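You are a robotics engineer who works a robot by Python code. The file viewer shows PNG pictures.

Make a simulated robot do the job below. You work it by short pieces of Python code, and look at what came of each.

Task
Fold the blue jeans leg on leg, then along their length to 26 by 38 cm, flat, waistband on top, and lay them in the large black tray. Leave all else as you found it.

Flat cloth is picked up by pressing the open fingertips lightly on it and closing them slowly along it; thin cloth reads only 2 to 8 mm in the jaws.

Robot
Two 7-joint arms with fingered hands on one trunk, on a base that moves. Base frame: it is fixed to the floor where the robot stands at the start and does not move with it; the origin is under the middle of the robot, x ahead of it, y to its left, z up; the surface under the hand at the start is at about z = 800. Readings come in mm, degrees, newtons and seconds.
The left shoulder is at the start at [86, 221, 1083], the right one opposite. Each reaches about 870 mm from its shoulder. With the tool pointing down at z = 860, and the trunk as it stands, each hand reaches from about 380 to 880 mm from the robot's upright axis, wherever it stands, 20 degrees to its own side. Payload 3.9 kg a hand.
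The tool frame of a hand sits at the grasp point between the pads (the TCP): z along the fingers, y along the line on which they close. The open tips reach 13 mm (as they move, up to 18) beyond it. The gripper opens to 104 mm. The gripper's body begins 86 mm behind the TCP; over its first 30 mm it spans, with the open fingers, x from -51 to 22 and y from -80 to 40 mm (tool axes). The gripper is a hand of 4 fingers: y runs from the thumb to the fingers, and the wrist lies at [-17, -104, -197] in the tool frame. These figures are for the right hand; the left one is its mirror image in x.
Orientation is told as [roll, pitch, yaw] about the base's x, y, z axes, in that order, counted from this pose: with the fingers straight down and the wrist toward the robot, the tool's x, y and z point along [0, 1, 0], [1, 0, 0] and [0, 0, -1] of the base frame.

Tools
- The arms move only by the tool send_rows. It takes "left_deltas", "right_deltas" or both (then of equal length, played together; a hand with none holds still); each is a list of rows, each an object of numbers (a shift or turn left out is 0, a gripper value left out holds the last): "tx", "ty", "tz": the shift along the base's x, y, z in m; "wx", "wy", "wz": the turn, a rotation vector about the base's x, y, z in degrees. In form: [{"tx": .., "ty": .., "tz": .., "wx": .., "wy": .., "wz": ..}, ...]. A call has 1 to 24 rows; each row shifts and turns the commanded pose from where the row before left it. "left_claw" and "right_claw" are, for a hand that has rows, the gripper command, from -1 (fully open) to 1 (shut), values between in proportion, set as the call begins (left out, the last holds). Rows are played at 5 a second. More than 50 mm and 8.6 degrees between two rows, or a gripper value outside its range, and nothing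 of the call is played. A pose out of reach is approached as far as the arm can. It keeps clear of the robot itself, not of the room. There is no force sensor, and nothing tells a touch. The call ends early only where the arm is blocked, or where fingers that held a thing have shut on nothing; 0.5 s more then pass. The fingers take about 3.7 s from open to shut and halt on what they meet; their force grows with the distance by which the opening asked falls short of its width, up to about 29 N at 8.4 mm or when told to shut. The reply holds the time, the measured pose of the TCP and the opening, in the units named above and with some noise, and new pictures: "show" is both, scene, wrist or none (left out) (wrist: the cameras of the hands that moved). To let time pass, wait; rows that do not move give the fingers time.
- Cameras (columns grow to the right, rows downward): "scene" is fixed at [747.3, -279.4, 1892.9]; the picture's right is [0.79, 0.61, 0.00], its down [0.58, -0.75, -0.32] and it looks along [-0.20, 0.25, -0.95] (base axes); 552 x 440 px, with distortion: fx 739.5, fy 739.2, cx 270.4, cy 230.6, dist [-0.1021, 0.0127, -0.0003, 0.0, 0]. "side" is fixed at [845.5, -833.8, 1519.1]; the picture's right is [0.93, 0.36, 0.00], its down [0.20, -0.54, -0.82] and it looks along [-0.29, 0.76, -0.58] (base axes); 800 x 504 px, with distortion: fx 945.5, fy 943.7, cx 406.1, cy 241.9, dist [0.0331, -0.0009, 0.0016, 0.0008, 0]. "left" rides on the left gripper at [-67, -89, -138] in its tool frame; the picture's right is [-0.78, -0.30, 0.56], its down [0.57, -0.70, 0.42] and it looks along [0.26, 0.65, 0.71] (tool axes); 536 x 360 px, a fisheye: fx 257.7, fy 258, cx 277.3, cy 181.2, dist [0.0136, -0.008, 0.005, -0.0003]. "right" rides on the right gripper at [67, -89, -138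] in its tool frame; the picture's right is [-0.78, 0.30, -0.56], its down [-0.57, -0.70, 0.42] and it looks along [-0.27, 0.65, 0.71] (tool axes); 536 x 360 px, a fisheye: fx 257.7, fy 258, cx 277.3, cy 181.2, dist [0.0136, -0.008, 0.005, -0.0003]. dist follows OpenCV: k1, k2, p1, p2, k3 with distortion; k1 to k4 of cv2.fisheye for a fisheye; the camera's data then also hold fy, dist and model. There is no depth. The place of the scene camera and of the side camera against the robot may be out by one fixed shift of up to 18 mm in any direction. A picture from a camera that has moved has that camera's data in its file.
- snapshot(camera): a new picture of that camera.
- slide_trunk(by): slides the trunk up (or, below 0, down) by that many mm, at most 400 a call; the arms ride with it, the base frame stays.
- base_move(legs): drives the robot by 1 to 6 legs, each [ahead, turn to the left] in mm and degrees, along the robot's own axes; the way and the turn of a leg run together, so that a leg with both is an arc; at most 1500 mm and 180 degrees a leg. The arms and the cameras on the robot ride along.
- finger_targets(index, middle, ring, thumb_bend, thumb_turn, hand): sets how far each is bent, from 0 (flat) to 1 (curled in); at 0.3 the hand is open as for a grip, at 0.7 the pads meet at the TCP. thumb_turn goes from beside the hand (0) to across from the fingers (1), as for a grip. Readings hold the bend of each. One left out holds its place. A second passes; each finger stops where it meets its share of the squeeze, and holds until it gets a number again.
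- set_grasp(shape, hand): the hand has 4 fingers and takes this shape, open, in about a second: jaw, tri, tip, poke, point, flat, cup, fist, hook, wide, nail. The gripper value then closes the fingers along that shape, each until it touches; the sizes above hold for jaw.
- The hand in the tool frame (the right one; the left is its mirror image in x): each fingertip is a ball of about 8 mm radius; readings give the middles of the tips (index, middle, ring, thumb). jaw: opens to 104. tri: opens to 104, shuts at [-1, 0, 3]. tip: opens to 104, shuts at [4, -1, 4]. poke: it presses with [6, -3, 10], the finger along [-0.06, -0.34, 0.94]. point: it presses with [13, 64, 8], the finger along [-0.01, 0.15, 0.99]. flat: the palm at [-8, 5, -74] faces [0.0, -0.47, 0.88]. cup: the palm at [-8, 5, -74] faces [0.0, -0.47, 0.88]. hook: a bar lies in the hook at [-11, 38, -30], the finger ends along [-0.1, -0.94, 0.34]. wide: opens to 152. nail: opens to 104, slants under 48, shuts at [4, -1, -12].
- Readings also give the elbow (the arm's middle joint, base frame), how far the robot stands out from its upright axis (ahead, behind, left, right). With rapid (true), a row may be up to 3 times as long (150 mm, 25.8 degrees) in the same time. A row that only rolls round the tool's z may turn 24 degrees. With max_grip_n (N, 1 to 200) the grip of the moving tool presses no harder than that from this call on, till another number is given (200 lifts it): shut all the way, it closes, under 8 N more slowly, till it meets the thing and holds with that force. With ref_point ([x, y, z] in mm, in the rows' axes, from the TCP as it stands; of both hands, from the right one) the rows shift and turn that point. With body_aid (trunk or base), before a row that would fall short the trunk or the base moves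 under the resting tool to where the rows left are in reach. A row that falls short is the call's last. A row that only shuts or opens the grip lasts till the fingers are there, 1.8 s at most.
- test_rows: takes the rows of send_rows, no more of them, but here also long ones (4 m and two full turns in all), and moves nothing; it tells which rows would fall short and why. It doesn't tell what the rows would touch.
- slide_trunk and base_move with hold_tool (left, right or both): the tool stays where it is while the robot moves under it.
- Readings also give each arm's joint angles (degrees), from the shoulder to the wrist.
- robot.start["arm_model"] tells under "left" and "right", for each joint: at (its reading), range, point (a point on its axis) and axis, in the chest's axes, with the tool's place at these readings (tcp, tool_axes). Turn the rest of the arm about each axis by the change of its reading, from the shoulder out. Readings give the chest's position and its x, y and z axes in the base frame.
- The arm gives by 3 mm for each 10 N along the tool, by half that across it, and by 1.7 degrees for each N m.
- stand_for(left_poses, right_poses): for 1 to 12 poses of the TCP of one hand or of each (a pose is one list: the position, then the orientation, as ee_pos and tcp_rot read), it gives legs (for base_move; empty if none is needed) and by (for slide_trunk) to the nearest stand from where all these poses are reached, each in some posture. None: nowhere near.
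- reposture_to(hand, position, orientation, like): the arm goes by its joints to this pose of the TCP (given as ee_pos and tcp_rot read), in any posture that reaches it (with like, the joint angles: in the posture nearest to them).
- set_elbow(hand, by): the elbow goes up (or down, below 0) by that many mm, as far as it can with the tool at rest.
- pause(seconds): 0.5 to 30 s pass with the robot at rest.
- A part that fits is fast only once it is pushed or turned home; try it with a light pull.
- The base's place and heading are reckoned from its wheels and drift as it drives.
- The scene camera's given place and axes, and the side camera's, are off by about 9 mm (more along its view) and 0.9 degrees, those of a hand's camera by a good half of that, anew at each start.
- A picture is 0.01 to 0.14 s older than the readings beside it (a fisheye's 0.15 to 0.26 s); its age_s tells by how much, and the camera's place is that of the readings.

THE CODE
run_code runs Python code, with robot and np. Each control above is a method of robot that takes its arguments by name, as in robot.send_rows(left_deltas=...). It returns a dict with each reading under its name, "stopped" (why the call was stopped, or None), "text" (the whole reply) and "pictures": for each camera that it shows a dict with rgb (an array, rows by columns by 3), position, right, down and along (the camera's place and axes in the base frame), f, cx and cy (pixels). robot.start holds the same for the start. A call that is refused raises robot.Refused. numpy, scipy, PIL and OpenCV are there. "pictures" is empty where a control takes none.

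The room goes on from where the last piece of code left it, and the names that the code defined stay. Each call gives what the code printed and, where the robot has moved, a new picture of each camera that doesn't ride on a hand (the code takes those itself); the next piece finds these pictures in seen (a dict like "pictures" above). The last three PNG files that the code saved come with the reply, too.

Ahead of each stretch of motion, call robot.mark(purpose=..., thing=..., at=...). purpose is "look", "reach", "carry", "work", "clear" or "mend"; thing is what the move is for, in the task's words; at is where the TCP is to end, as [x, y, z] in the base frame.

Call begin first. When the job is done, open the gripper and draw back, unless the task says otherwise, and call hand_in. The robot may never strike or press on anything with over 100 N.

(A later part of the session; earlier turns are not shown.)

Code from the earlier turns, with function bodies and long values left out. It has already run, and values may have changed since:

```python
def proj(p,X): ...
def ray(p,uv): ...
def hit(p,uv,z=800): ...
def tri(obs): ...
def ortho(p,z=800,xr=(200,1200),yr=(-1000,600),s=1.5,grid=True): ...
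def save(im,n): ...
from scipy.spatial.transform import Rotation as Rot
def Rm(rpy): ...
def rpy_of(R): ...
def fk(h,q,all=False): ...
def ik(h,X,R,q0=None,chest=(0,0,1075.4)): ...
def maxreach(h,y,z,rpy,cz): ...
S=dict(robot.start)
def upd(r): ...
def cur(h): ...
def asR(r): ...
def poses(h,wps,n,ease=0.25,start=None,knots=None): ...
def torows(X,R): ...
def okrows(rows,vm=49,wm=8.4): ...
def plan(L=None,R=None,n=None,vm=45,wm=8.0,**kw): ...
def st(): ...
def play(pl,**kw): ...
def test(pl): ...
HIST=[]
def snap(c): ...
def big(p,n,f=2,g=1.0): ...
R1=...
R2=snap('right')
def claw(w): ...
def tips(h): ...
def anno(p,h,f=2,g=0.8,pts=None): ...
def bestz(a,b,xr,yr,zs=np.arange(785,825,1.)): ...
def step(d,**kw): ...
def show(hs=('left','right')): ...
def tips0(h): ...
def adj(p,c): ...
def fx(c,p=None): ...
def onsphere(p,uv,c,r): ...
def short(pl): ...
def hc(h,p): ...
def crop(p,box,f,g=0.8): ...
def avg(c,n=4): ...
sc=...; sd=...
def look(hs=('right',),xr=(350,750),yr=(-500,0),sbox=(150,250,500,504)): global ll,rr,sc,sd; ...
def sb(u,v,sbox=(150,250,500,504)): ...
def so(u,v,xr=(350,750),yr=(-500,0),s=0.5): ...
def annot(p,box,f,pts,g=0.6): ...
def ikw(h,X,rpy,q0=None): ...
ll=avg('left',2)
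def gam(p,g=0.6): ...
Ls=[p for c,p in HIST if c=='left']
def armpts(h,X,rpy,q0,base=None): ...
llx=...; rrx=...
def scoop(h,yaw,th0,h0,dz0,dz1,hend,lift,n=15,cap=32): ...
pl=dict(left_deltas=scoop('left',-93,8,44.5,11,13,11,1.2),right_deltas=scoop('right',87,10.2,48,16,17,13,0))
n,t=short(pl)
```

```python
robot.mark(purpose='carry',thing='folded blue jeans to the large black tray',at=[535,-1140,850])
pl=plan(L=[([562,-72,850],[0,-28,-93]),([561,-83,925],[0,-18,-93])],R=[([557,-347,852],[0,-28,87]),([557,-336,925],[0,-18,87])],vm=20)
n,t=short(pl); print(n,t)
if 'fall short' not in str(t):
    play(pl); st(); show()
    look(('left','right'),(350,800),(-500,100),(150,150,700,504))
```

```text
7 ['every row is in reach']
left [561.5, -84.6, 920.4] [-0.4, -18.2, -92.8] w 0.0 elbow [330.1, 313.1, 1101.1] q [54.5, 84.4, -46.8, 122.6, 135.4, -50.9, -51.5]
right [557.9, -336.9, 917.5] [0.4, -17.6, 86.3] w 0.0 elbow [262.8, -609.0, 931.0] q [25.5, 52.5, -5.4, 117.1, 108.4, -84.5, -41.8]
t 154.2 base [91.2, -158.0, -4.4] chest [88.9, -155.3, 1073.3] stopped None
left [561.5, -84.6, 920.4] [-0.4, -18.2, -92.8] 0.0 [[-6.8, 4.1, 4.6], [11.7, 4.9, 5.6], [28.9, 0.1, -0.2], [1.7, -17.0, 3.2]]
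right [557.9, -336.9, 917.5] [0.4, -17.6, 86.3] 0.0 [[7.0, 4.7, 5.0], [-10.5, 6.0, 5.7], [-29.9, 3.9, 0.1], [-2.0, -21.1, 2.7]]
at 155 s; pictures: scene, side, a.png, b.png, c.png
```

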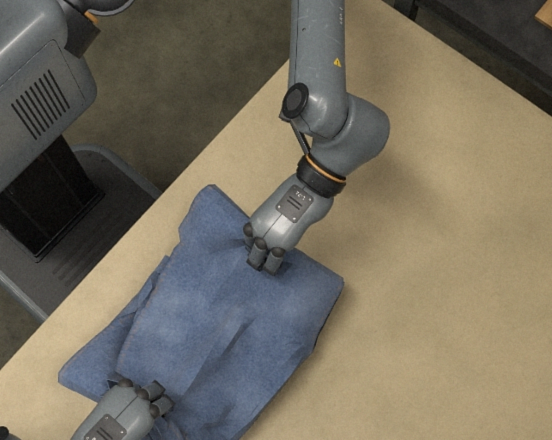

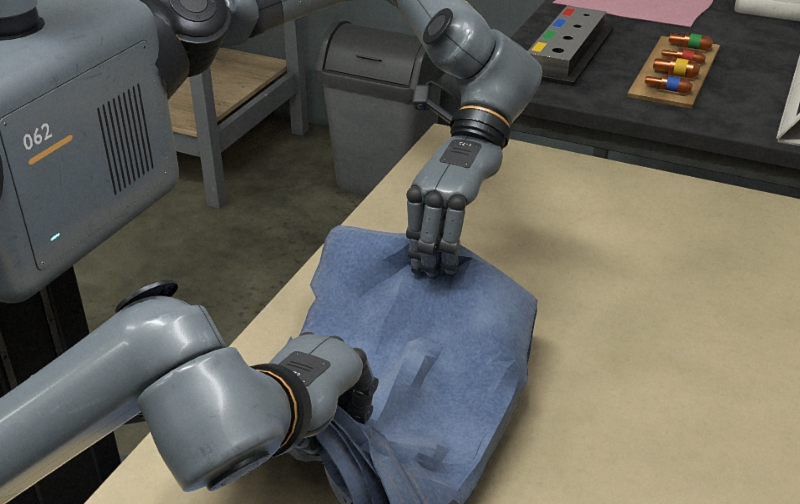

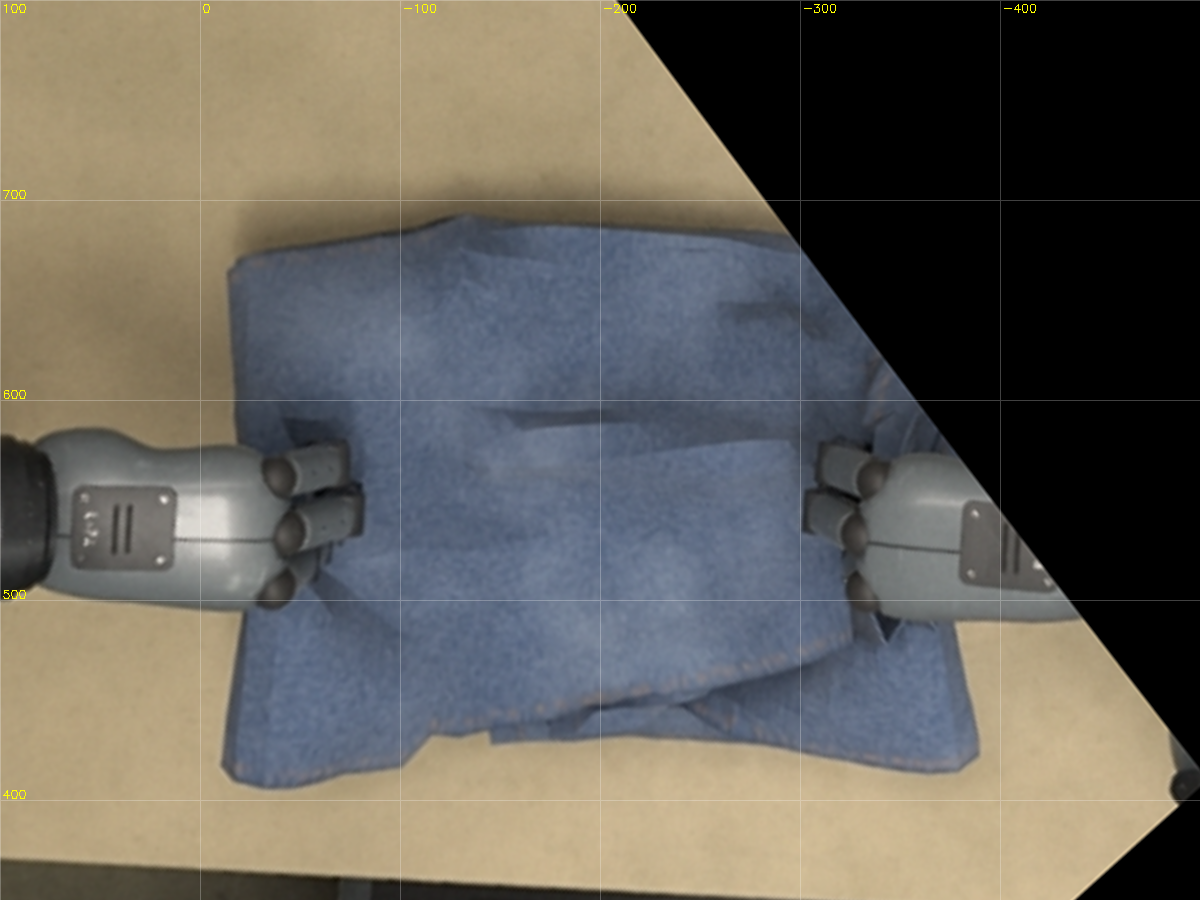

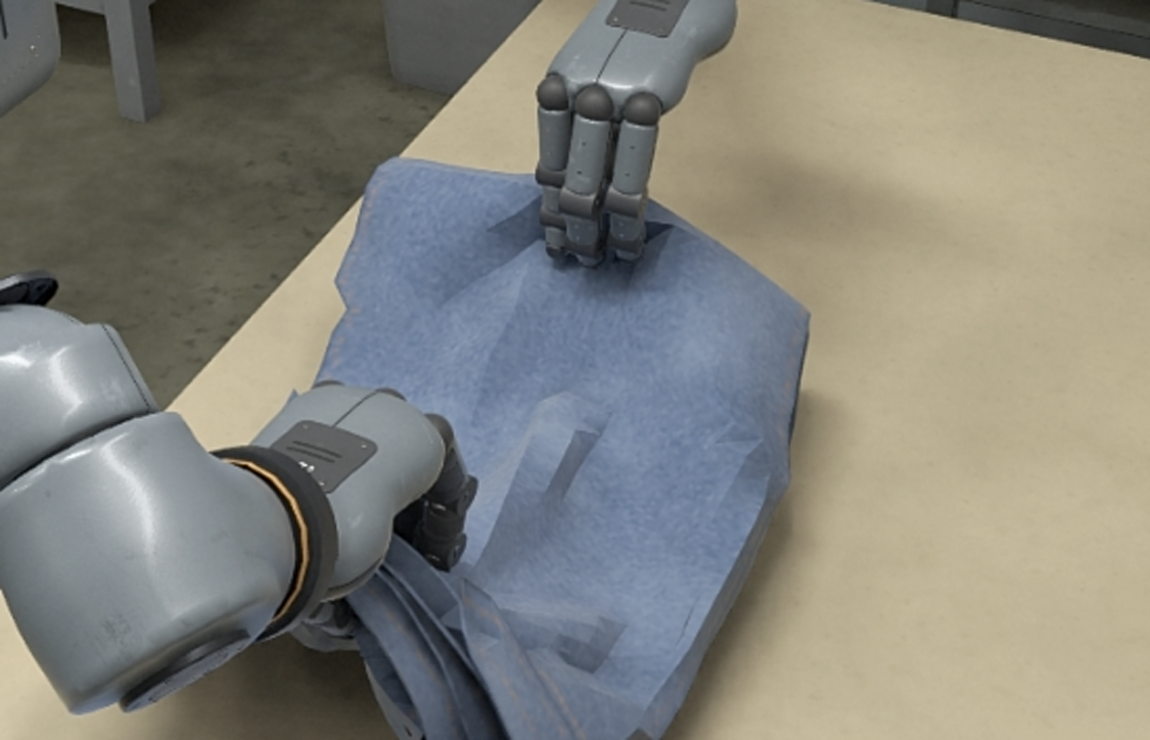

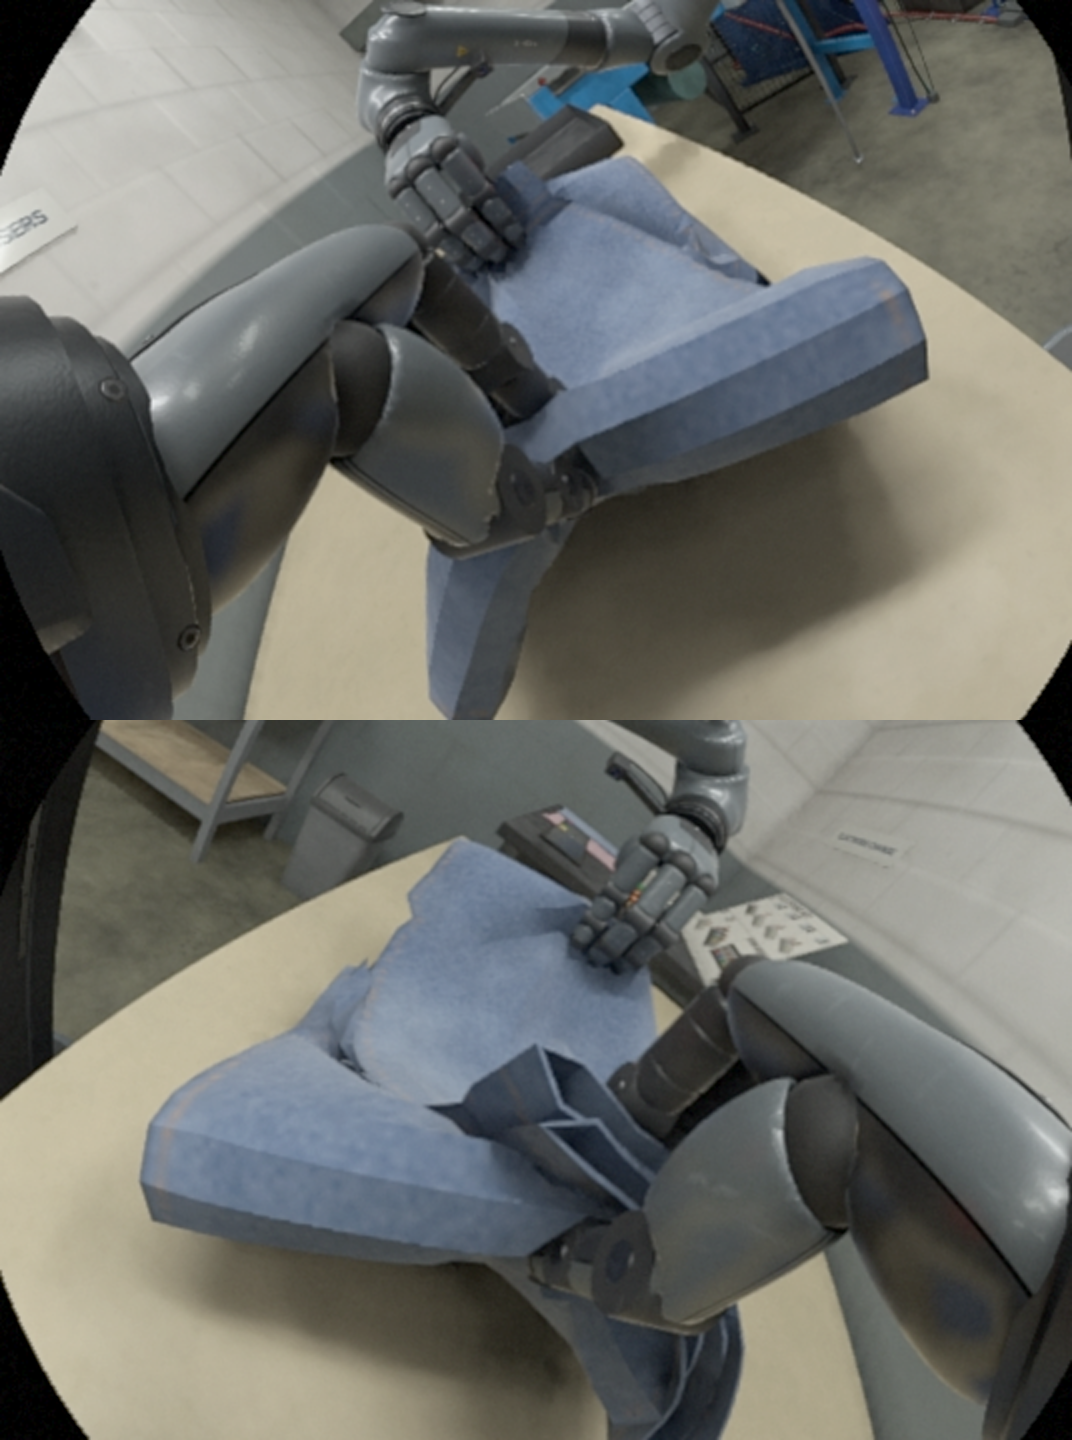

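```python
def Ry(a): return Rot.from_euler('y',a,degrees=True).as_matrix()
pl=plan(L=[([556,-86,945],Ry(-16)@Rm([0,-14,-93]))],R=[([552,-335,945],Ry(-16)@Rm([0,-14,87]))],vm=12,wm=5)
n,t=short(pl); print(n,t)
if 'fall short' not in str(t):
    play(pl); upd(robot.slide_trunk(by=75)); st(); show()
    look(('left','right'),(350,800),(-500,100),(150,100,700,504))
```

```text
5 ['every row is in reach']
left [556.5, -86.0, 1019.3] [16.3, -12.8, -96.7] w 0.0 elbow [298.2, 323.2, 1208.0] q [57.4, 93.4, -46.4, 135.5, 124.8, -40.4, -48.9]
right [553.0, -335.1, 1019.1] [-16.5, -14.5, 91.4] w 0.0 elbow [238.9, -622.0, 1009.0] q [20.7, 55.6, 0.0, 128.5, 102.7, -78.3, -46.7]
t 158.0 base [91.2, -158.0, -4.4] chest [89.3, -155.5, 1147.0] stopped None
left [556.5, -86.0, 1019.3] [16.3, -12.8, -96.7] 0.0 [[-6.8, 4.1, 4.6], [11.7, 4.9, 5.6], [28.9, 0.1, -0.2], [1.7, -17.0, 3.2]]
right [553.0, -335.1, 1019.1] [-16.5, -14.5, 91.4] 0.0 [[7.0, 4.7, 5.0], [-10.5, 6.0, 5.7], [-29.9, 3.9, 0.1], [-1.0, -20.4, 3.3]]
at 159 s; pictures: scene, side, a.png, b.png, c.png
```

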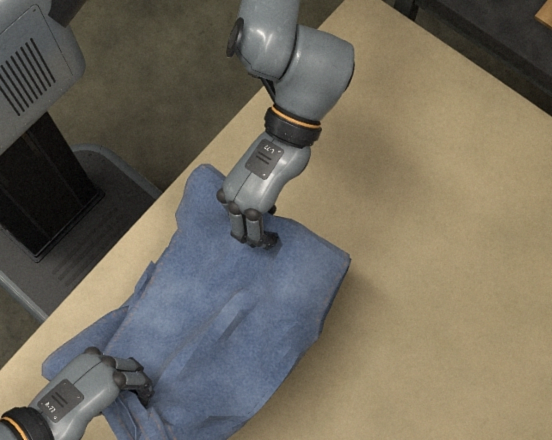

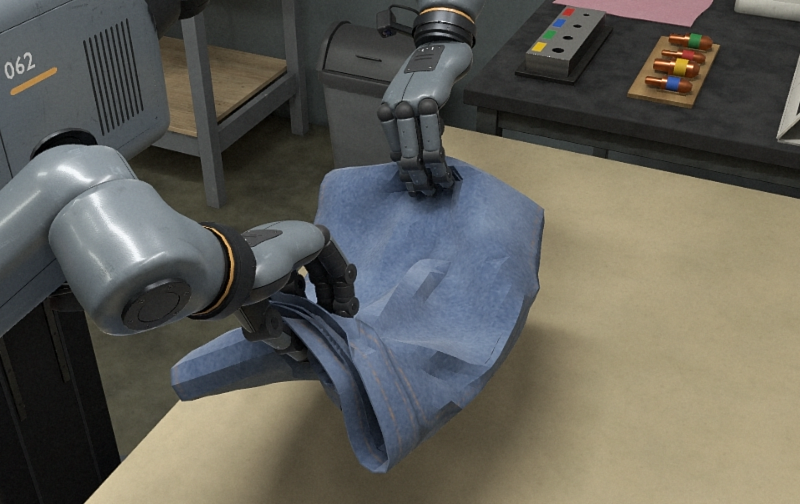

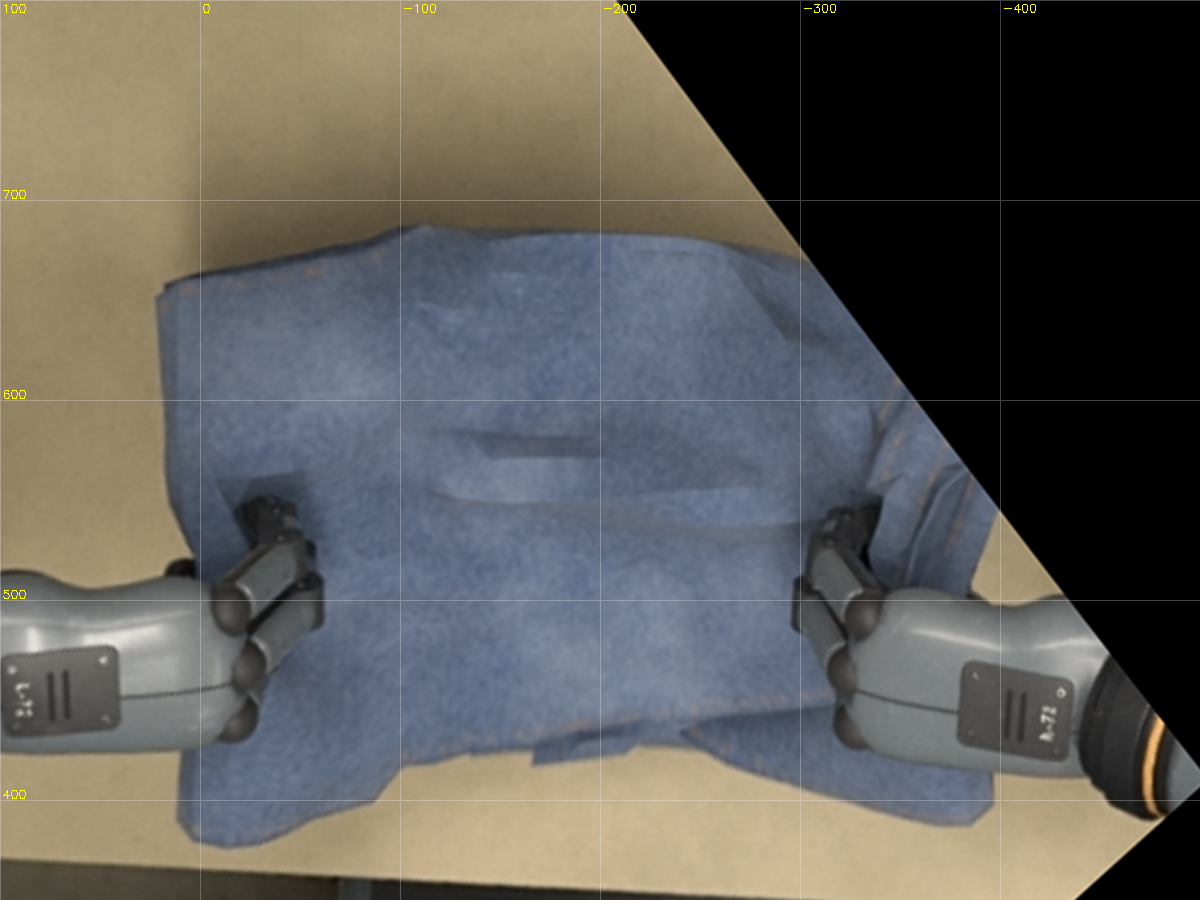

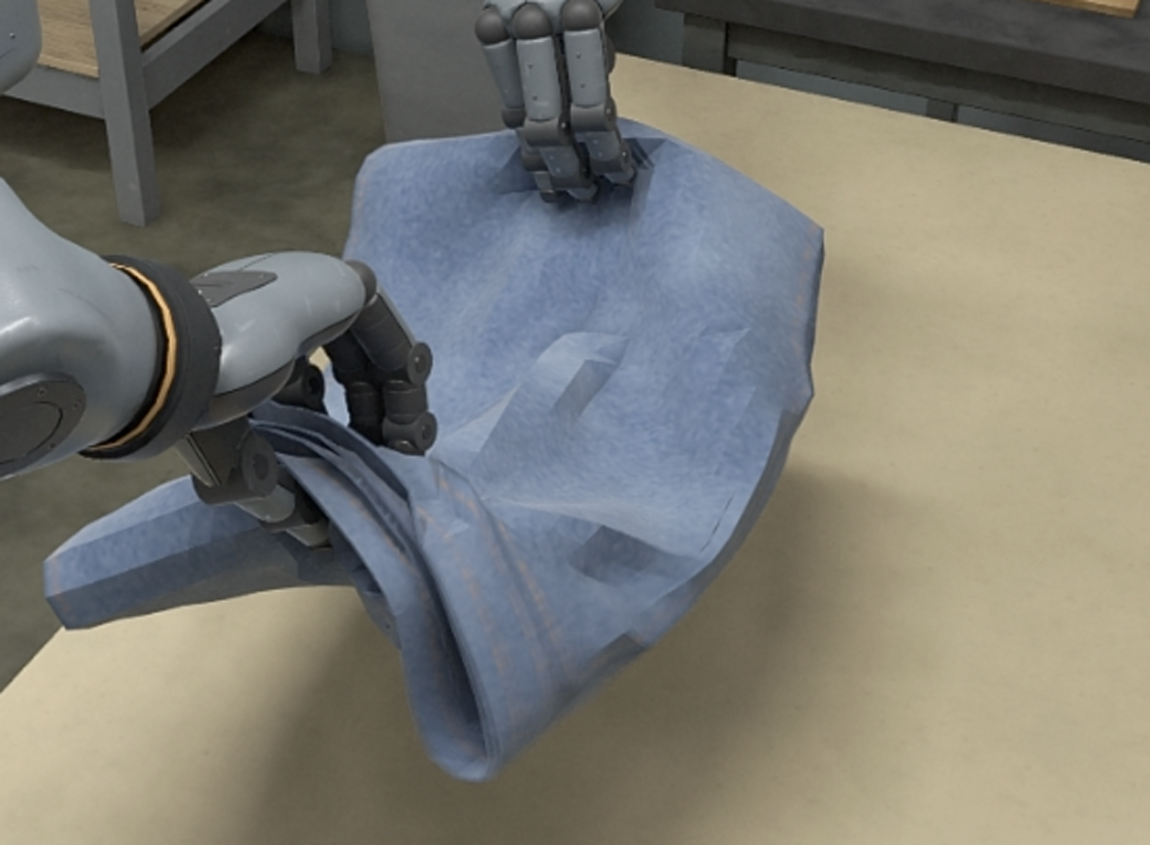

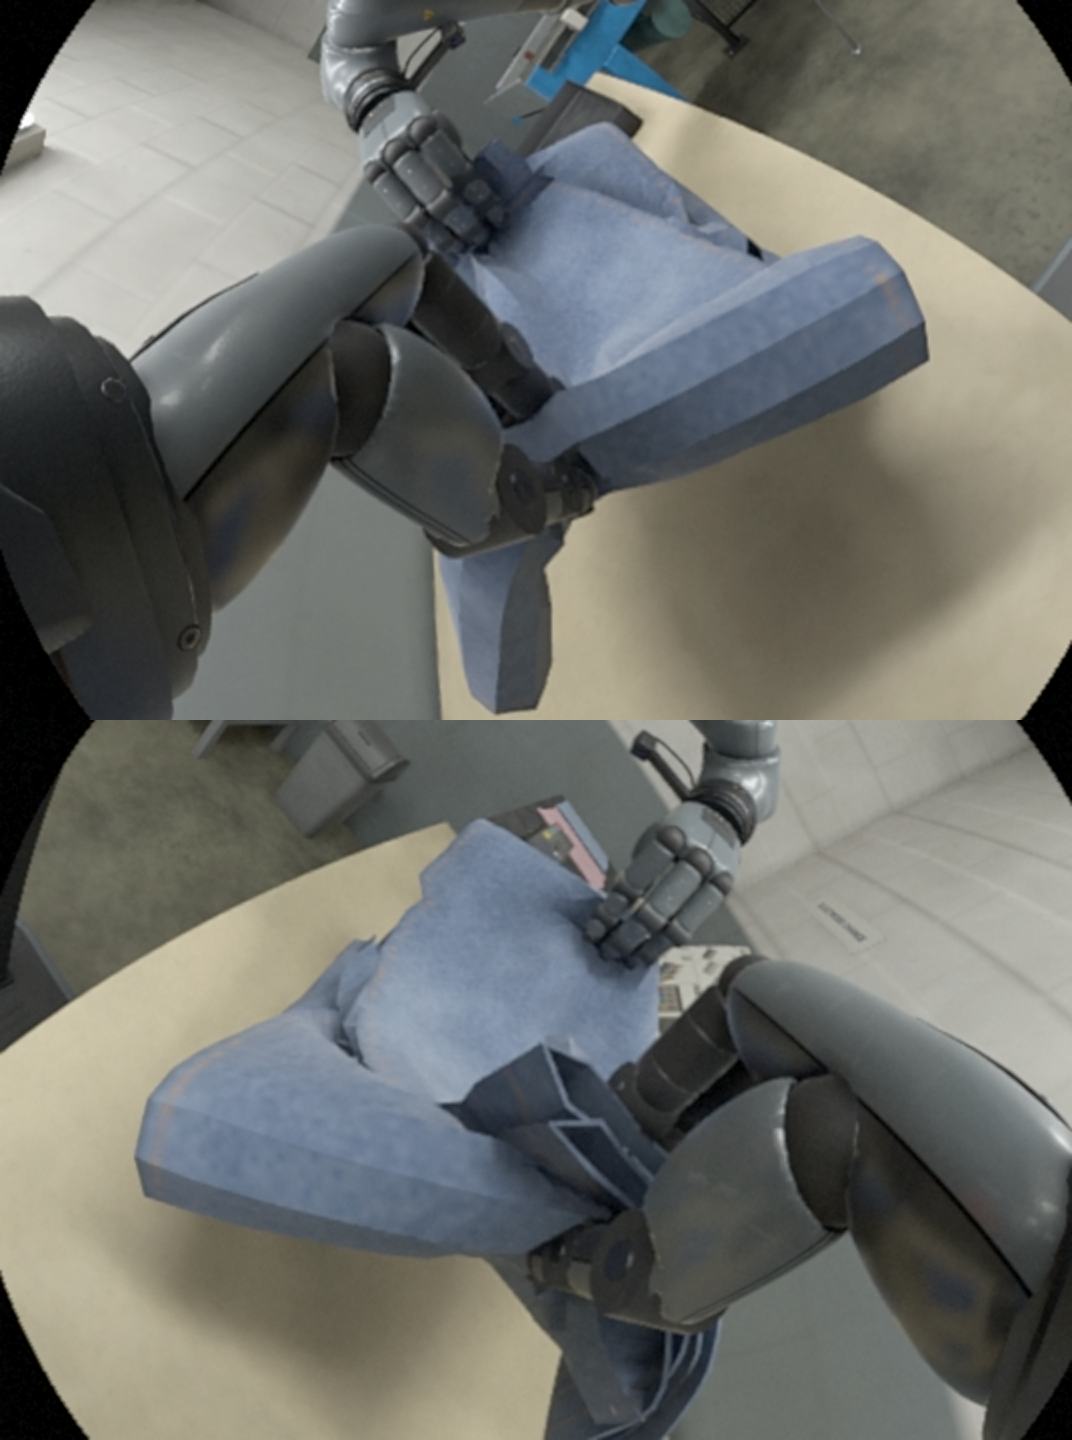

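```python
upd(robot.base_move(legs=[[0,91.3],[-680,0],[0,-91.0]])); st(); show()
ll=avg('left',3); rr=avg('right',3); llx=hc('left',ll); rrx=hc('right',rr)
save(np.vstack([big(ll,None,g=0.7),big(rr,None,g=0.7)]),'c.png')
save(np.hstack([ortho(gam(llx,.7),848,(200,900),(-1350,-600),1.2),ortho(gam(rrx,.7),848,(200,900),(-1350,-600),1.2)]),'b.png')
```

```text
left [521.6, -788.7, 1019.7] [16.3, -12.8, -98.4] w 0.0 elbow [276.9, -371.1, 1208.1] q [57.4, 93.4, -46.3, 135.7, 124.4, -40.4, -48.5]
right [509.8, -1037.3, 1019.9] [-16.4, -14.6, 89.5] w 0.0 elbow [188.0, -1313.0, 1009.1] q [20.7, 55.6, 0.2, 128.4, 102.9, -78.4, -46.7]
t 170.4 base [54.4, -840.1, -6.2] chest [52.2, -842.6, 1146.9] stopped None
left [521.6, -788.7, 1019.7] [16.3, -12.8, -98.4] 0.0 [[-7.2, 2.9, 4.6], [11.2, 3.7, 5.9], [29.1, 0.2, -0.2], [1.7, -17.0, 3.2]]
right [509.8, -1037.3, 1019.9] [-16.4, -14.6, 89.5] 0.0 [[7.0, 4.7, 5.0], [-10.5, 6.0, 5.7], [-30.2, 2.3, -1.6], [-2.6, -20.7, 2.2]]
at 171 s; pictures: scene, side, c.png, b.png
```

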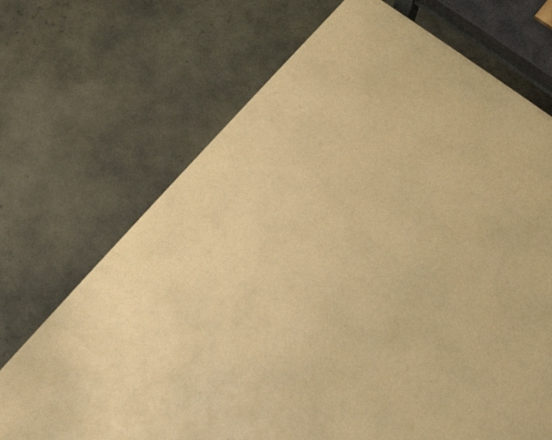

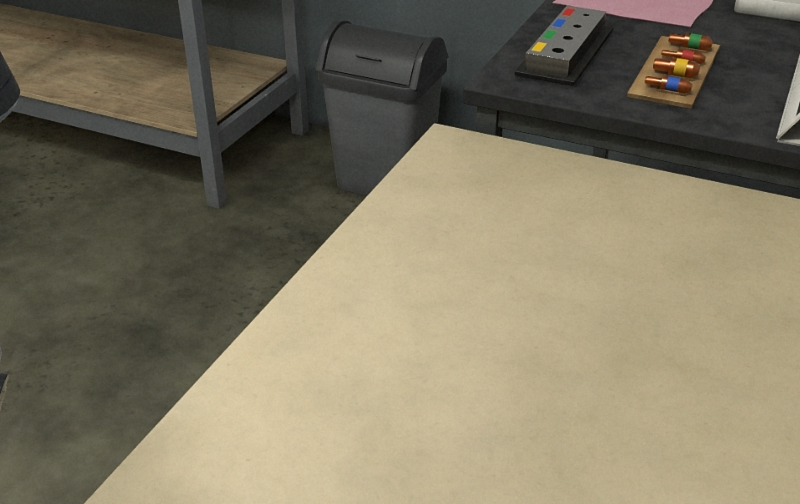

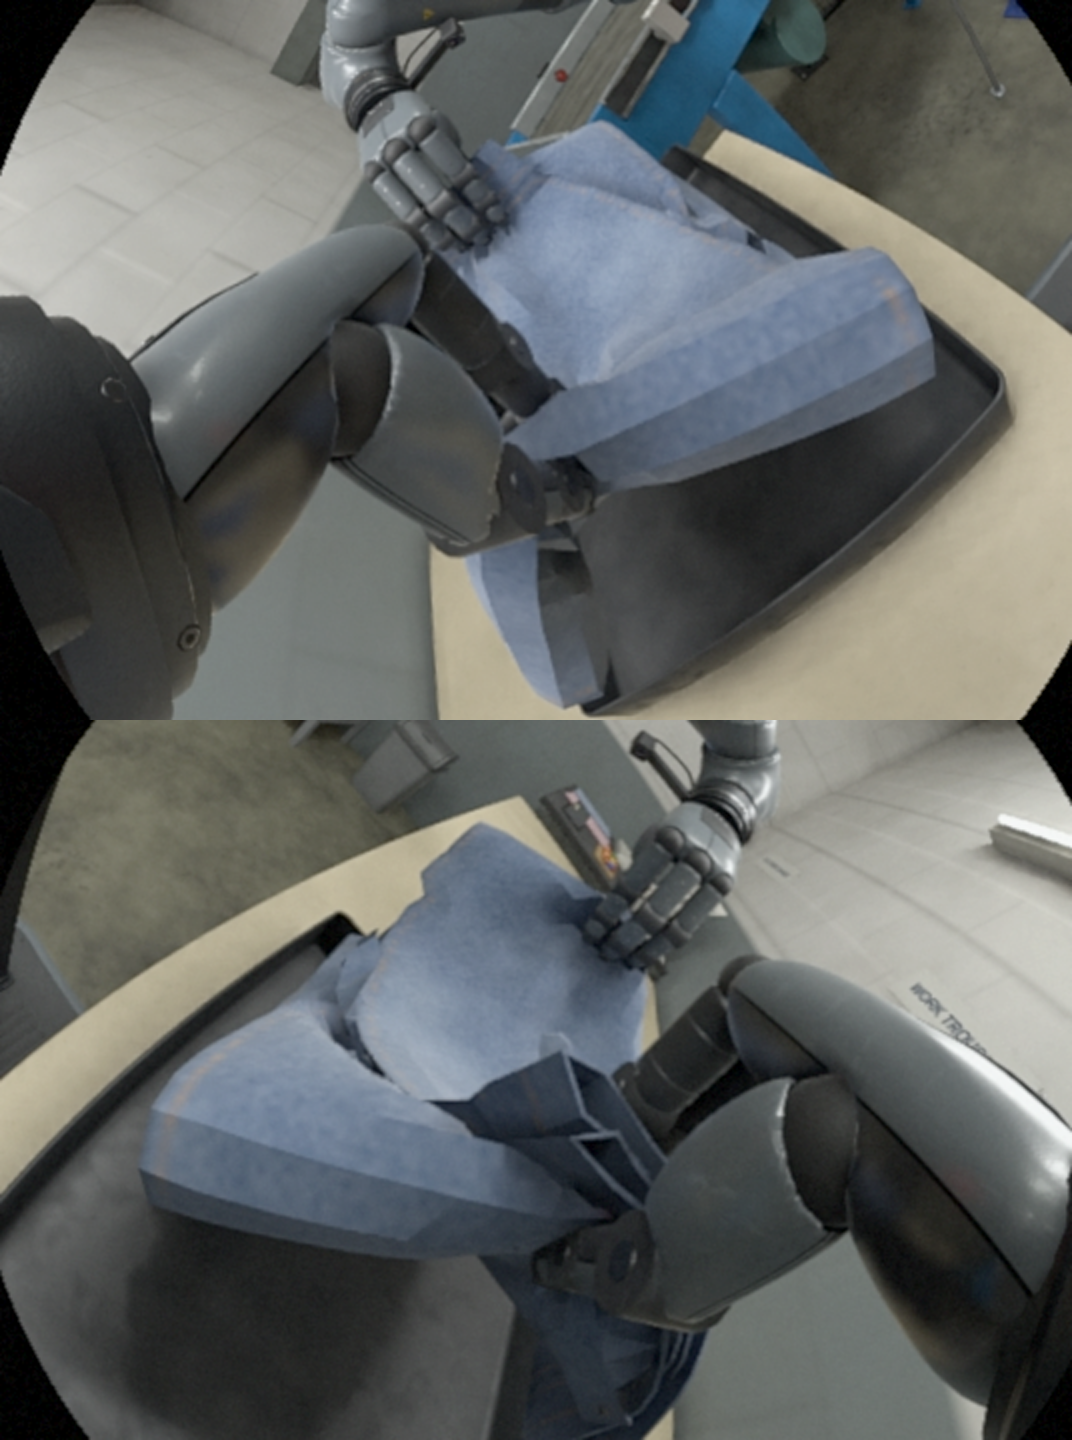

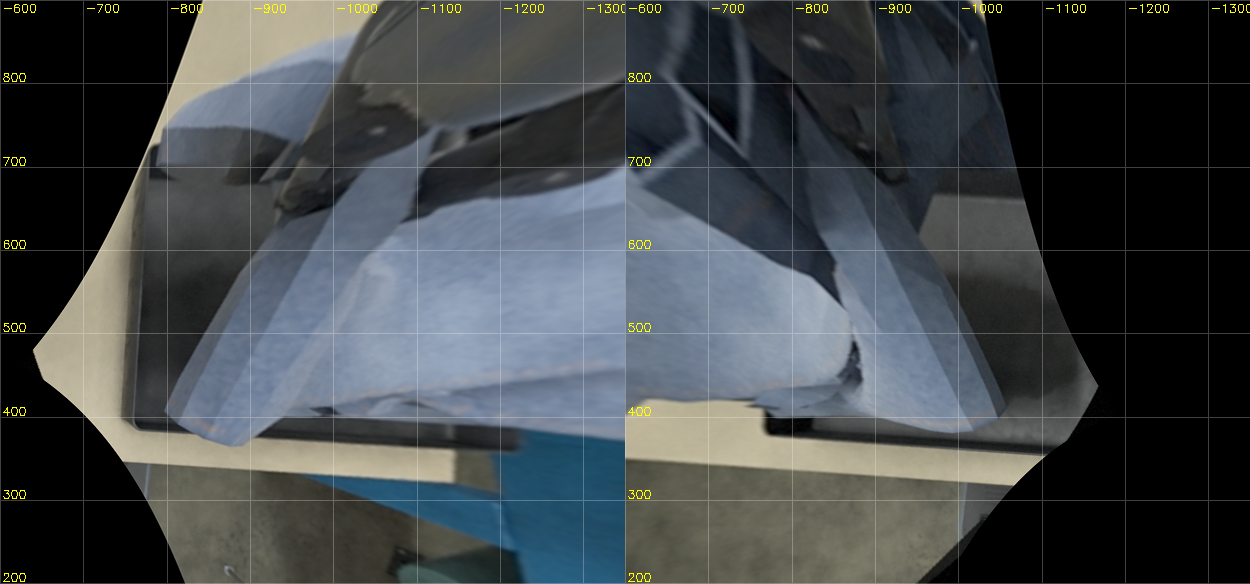

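```python
print('rim near-left',tri([(llx,(501.5,186)),(rrx,(170,96.5))]))
for z in (840,850):
    print(z,[hit(llx,uv,z) for uv in [(501.5,186),(336,73),(293,357),(400,296)]],[hit(rrx,uv,z) for uv in [(170,96.5),(1,238)]])
print('floor far edge',[hit(rrx,uv,803) for uv in [(257,292),(246,358)]],[hit(llx,uv,803) for uv in [(292,270),(306,340)]])
scx=fx('scene',sc); sdx=fx('side',sd)
for n,a,b in [('crotch',(320,338),(538,290)),('far left',(350,258),(544,208)),('near left',(205,165),(328,172)),('near right',(43,365),(172,378))]:
    print(n,tri([(scx,a),(sdx,b)])[0]-[555,-210,1019])
d=ray(sdx,(385,472))
for y in (-360,-380,-400): print(sdx['position']+d*(y-sdx['position'][1])/d[1]-[555,-210,1019])
print('conveyor', tri([(llx,(280.5,37.5)),(hc('left',Ls[-1]),(280.5,37.5))])[0] if False else '', hit(llx,(498,46),0))
```

```text
rim near-left (array([ 381.6, -766.6,  844.6]), [1.0648387281162452, 1.0648387281162925])
840 [array([ 381.7, -768.5,  840. ]), array([  359. , -1236.5,   840. ]), array([ 731.9, -783.9,  840. ]), array([ 540.9, -766. ,  840. ])] [array([ 380.2, -759.4,  840. ]), array([  353.2, -1102.4,   840. ])]
850 [array([ 383.9, -764.4,  850. ]), array([  362. , -1214.9,   850. ]), array([ 721. , -779.3,  850. ]), array([ 537.2, -762. ,  850. ])] [array([ 381. , -774.3,  850. ]), array([  355. , -1104.2,   850. ])]
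floor far edge [array([ 713.5, -937.2,  803. ]), array([  712.2, -1062.5,   803. ])] [array([ 712.6, -955.8,  803. ]), array([ 731.3, -815.3,  803. ])]
crotch [141.6  76.7 -55.1]
far left [115.9 178.1 -27.8]
near left [-119.6  167.8  -34.2]
near right [-116.8 -161.4  -54.2]
[  75.5 -150.  -102.4]
[  84.  -170.   -77.4]
[  92.5 -190.   -52.5]
conveyor  [ -503.1 -1573.6     0. ]
at 171 s; pictures: none, as the robot has not moved
```

```python
def recam(p,h,pos,rpy):
    p0,r0=cur(h); r1=Rm(rpy); q=dict(p); M=r1@r0.T
    q['position']=np.array(pos)+M@(p['position']-p0)
    for k in('right','down','along'): q[k]=M@p[k]
    return q
old=recam(llx,'left',[556.5,-86,1019.3],[16.3,-12.8,-96.7])
for n,a,b in [('knob',(265,28),(280.5,37.5)),('block',(287.5,9),(334,10)),('motor',(337,10),(400,15))]: print(n,tri([(old,a),(llx,b)]))
U=np.array([np.sin(np.radians(3.2)),np.cos(np.radians(3.2)),0])
def Rz(a): return Rot.from_euler('z',a,degrees=True).as_matrix()
def both(c,sep,pit,roll):
    c=np.array(c,float); Q=Rz(-3.2)@Ry(roll)
    return (c+U*sep/2,Q@Rm([0,pit,-90])),(c-U*sep/2,Q@Rm([0,pit,90]))
w=[both([545,-985,985],250,-14,-18),both([552,-1003,925],252,-14,-18)]
pl=plan(L=[a for a,b in w],R=[b for a,b in w],vm=25)
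w2=w+[both([546,-1003,880],262,-15,-12),both([534,-1003,838],288,-18,0)]
print(short(plan(L=[a for a,b in w2],R=[b for a,b in w2],vm=25)))
print(armpts('right',w2[-1][1][0],w2[-1][1][1],S['right_joint angles']))
n,t=short(pl); print(n,t)
```

```text
knob (array([  308.5, -1803.5,   888.4]), [5.113125926194079, 5.113125926194153])
block (array([  197.9, -1362.5,   902.5]), [1.646718661720543, 1.6467186617204443])
motor (array([  -25.5, -1510.3,   644.4]), [4.2370624033149555, 4.23706240331553])
(15, ['every row is in reach'])
(array([ 17.1,  49.5,  -6.8,  94.9, 105.7, -89.5, -72.4]), np.float64(0.0), 'elbow', array([  181.9, -1293.3,   975.7]), 'wrist', array([  533.8, -1307.6,   992.6]), 'forearm end', array([  517.1, -1272.9,  1040.7]), 'low', 922)
8 ['every row is in reach']
at 171 s; pictures: scene, side
```

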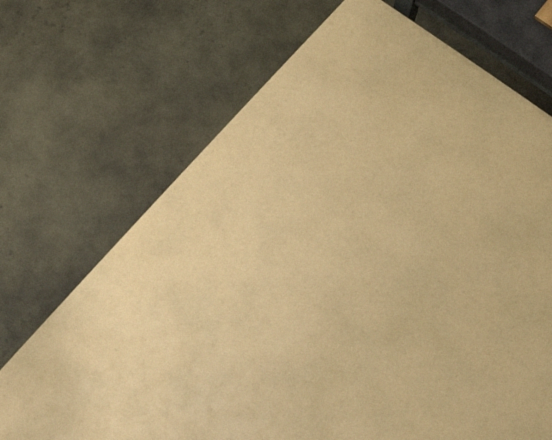

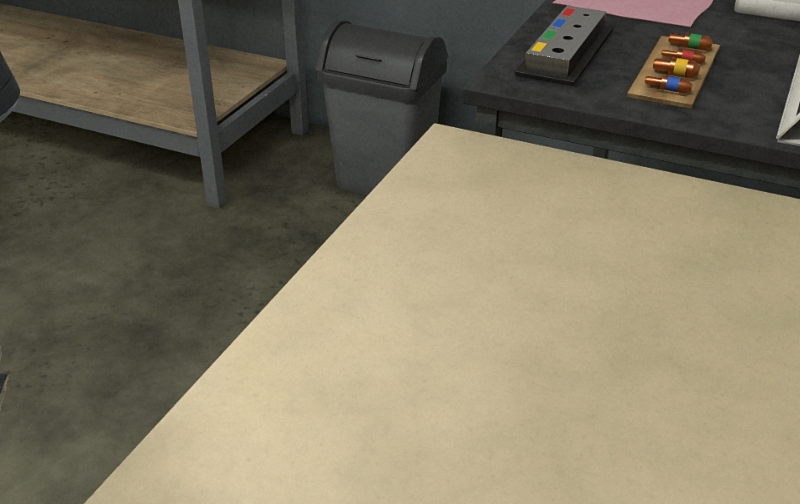

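```python
upd(robot.set_elbow(hand='right',by=85)); st()
pl=plan(L=[a for a,b in w],R=[b for a,b in w],vm=25)
print(short(plan(L=[a for a,b in w2],R=[b for a,b in w2],vm=25)))
n,t=short(pl); print(n,t)
if 'fall short' not in str(t) and S['right_elbow'][2]>1060:
    robot.mark(purpose='carry',thing='folded blue jeans into the large black tray',at=[526,-1147,838])
    play(pl); st(); show()
    ll=avg('left',3); rr=avg('right',3); llx=hc('left',ll); rrx=hc('right',rr)
    save(np.vstack([big(ll,None,g=0.7),big(rr,None,g=0.7)]),'c.png')
    save(np.hstack([ortho(gam(llx,.6),845,(200,900),(-1350,-600),1.2),ortho(gam(rrx,.6),845,(200,900),(-1350,-600),1.2)]),'b.png')
```

```text
left [521.1, -788.4, 1019.2] [16.3, -12.8, -98.4] w 0.0 elbow [276.9, -371.1, 1208.1] q [57.3, 93.4, -46.4, 135.8, 124.2, -40.2, -48.4]
right [509.8, -1036.1, 1018.6] [-16.5, -14.6, 89.8] w 0.0 elbow [169.1, -1350.1, 1094.0] q [24.4, 74.7, -8.9, 127.8, 116.5, -62.5, -52.5]
t 171.6 base [54.4, -840.1, -6.2] chest [52.1, -842.2, 1147.2] stopped None
(15, ['every row is in reach'])
8 ['every row is in reach']
left [559.8, -877.5, 925.2] [18.3, -13.3, -97.4] w 0.0 elbow [360.9, -422.1, 1136.9] q [59.9, 70.1, -66.4, 127.4, 86.4, -30.5, -29.0]
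right [545.1, -1128.8, 924.5] [-18.3, -13.4, 91.0] w 0.0 elbow [156.9, -1343.0, 1059.1] q [17.2, 69.7, -10.6, 111.5, 115.7, -67.8, -75.4]
t 173.9 base [54.4, -840.1, -6.2] chest [52.5, -842.4, 1147.6] stopped None
left [559.8, -877.5, 925.2] [18.3, -13.3, -97.4] 0.0 [[-7.2, 2.9, 4.6], [11.2, 3.7, 5.9], [29.1, 0.2, -0.2], [1.7, -17.0, 3.2]]
right [545.1, -1128.8, 924.5] [-18.3, -13.4, 91.0] 0.0 [[7.0, 4.7, 5.0], [-10.5, 6.0, 5.7], [-30.2, 2.3, -1.6], [-2.6, -20.7, 2.2]]
at 174 s; pictures: scene, side, c.png, b.png
```

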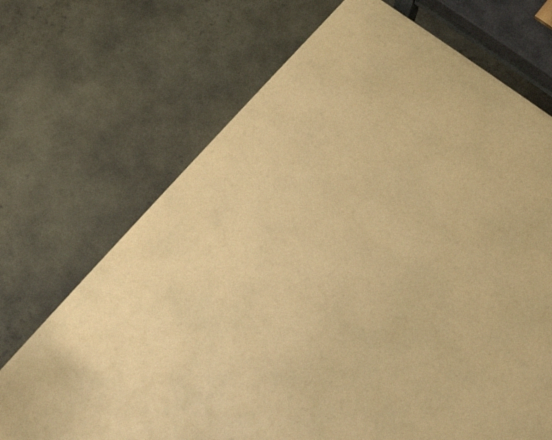

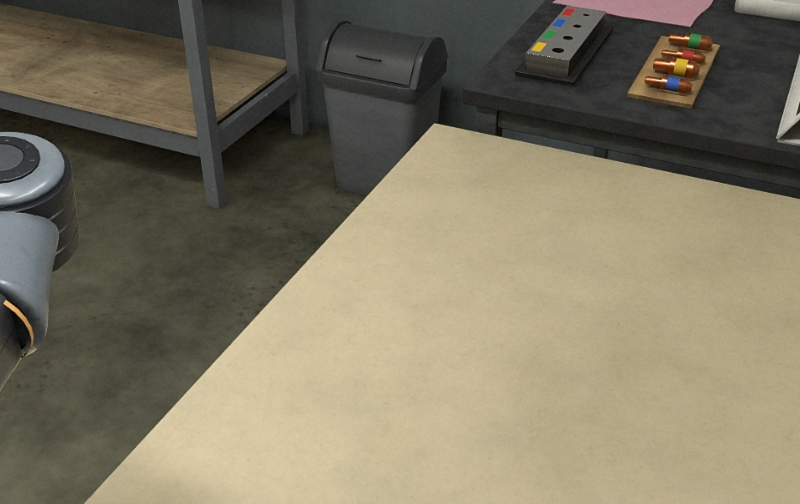

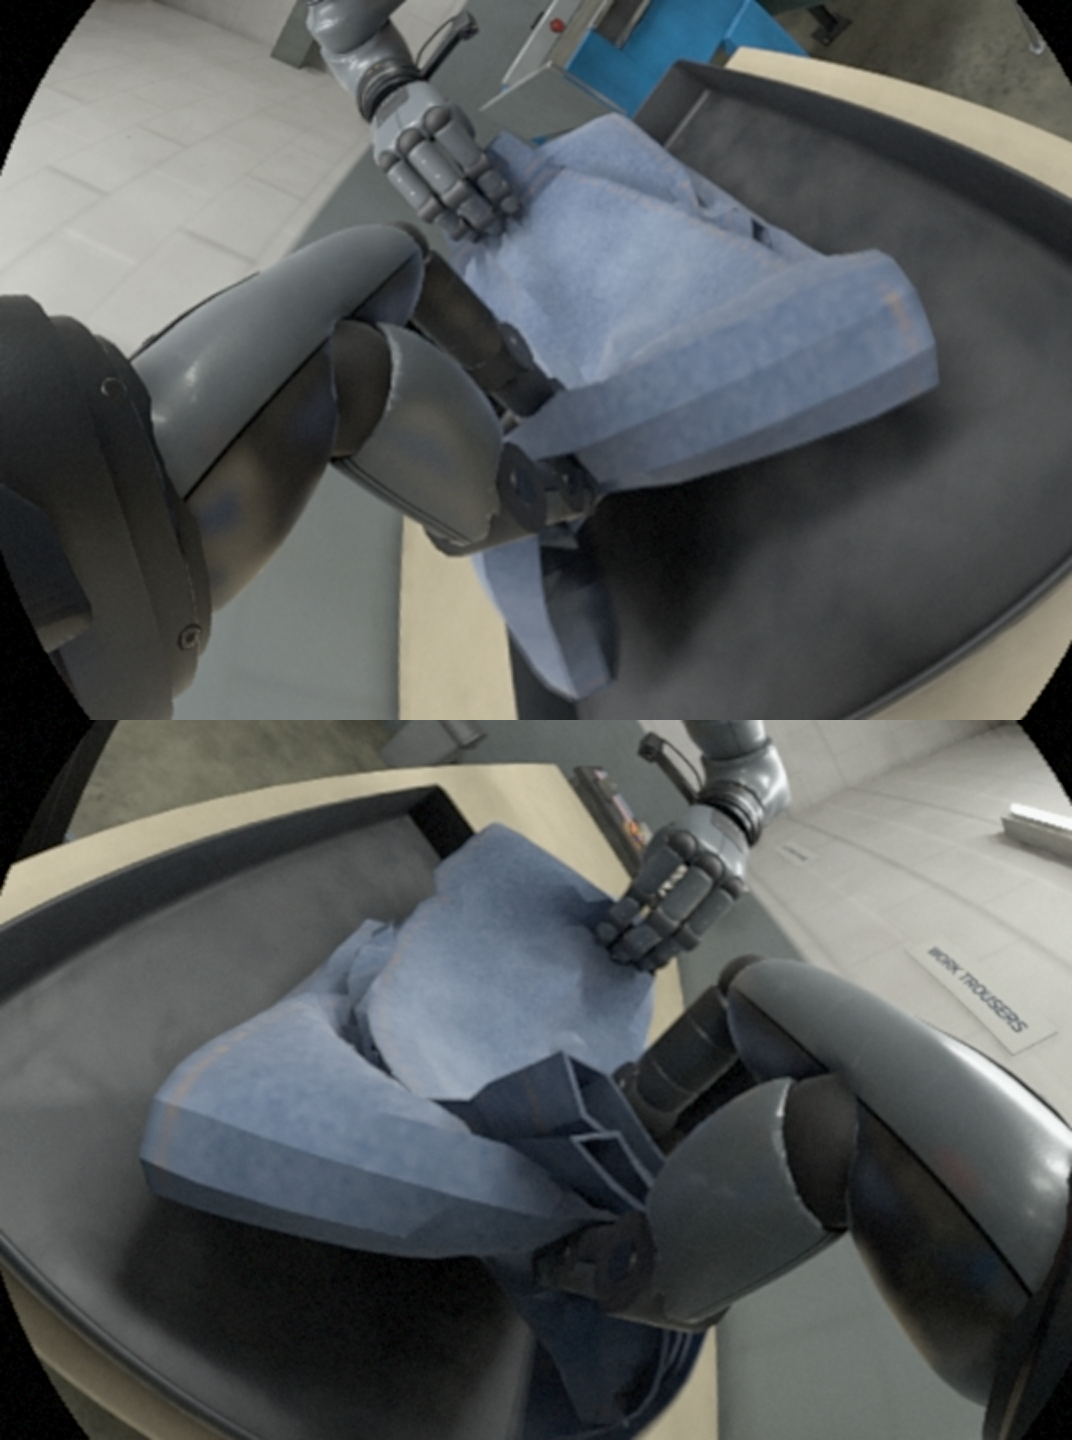

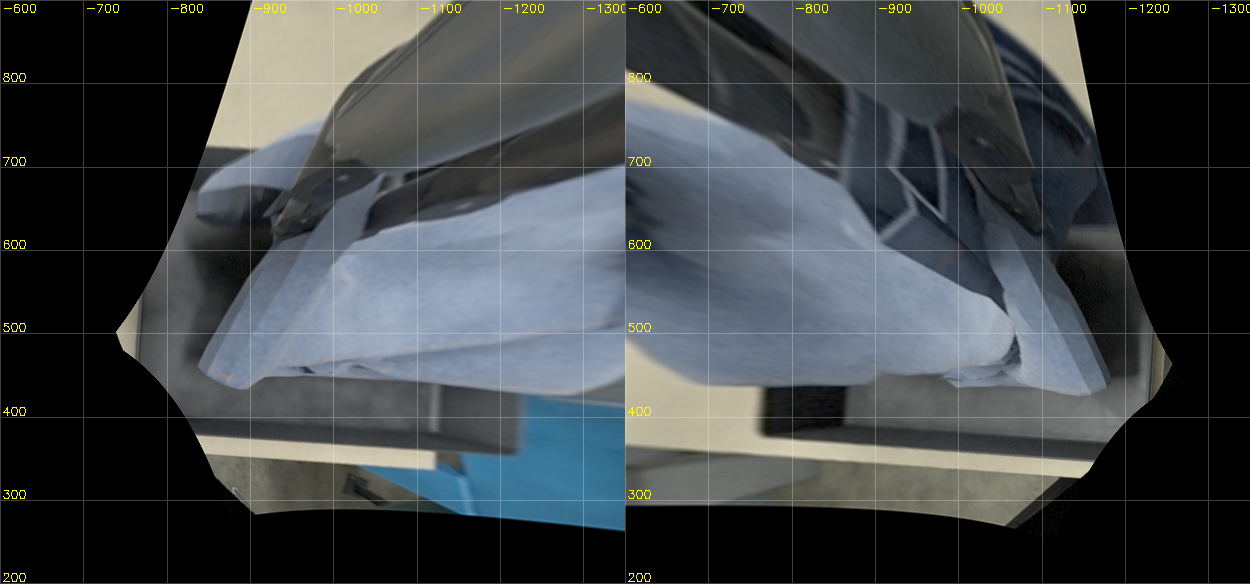

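```python
print(onsphere(llx,(297,344),cur('left')[0],140)[1],onsphere(llx,(468,185),cur('left')[0],130)[1])
w=[both([566,-1001,900],256,-14,-20),both([556,-1001,872],268,-15,-14),both([541,-1000,852],280,-16,-6)]
pl=plan(L=[a for a,b in w],R=[b for a,b in w],vm=14,wm=4); n,t=short(pl); print(n,t)
def look2(z=845):
    global ll,rr,llx,rrx
    ll=avg('left',3); rr=avg('right',3); llx=hc('left',ll); rrx=hc('right',rr)
    HIST.append(('left',ll));HIST.append(('right',rr))
    save(np.vstack([big(ll,None,g=0.7),big(rr,None,g=0.7)]),'c.png')
    save(np.hstack([ortho(gam(llx,.6),z,(300,800),(-1300,-700),1),ortho(gam(rrx,.6),z,(300,800),(-1300,-700),1)]),'b.png')
if 'fall short' not in str(t):
    play(pl); st(); show(); look2(825)
```

```text
[ 662.9 -840.6  838. ] [ 458.3 -833.1  857.2]
9 ['every row is in reach']
left [547.6, -862.0, 853.3] [6.8, -16.3, -95.2] w 0.0 elbow [359.0, -425.9, 1101.1] q [52.6, 65.9, -65.2, 118.4, 104.2, -33.0, -45.4]
right [533.0, -1138.5, 853.3] [-6.5, -16.2, 88.8] w 0.0 elbow [174.0, -1328.9, 1032.0] q [19.6, 63.5, -17.8, 100.2, 116.0, -74.7, -77.3]
t 176.6 base [54.4, -840.1, -6.2] chest [52.0, -842.3, 1147.6] stopped None
left [547.6, -862.0, 853.3] [6.8, -16.3, -95.2] 0.0 [[-6.8, 3.3, 5.0], [11.2, 3.7, 5.9], [28.6, -0.2, -1.1], [1.7, -17.0, 3.2]]
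right [533.0, -1138.5, 853.3] [-6.5, -16.2, 88.8] 0.0 [[7.0, 4.7, 5.0], [-10.5, 6.0, 5.7], [-30.7, 4.2, -0.9], [-3.7, -21.4, 3.2]]
at 177 s; pictures: scene, side, c.png, b.png
```

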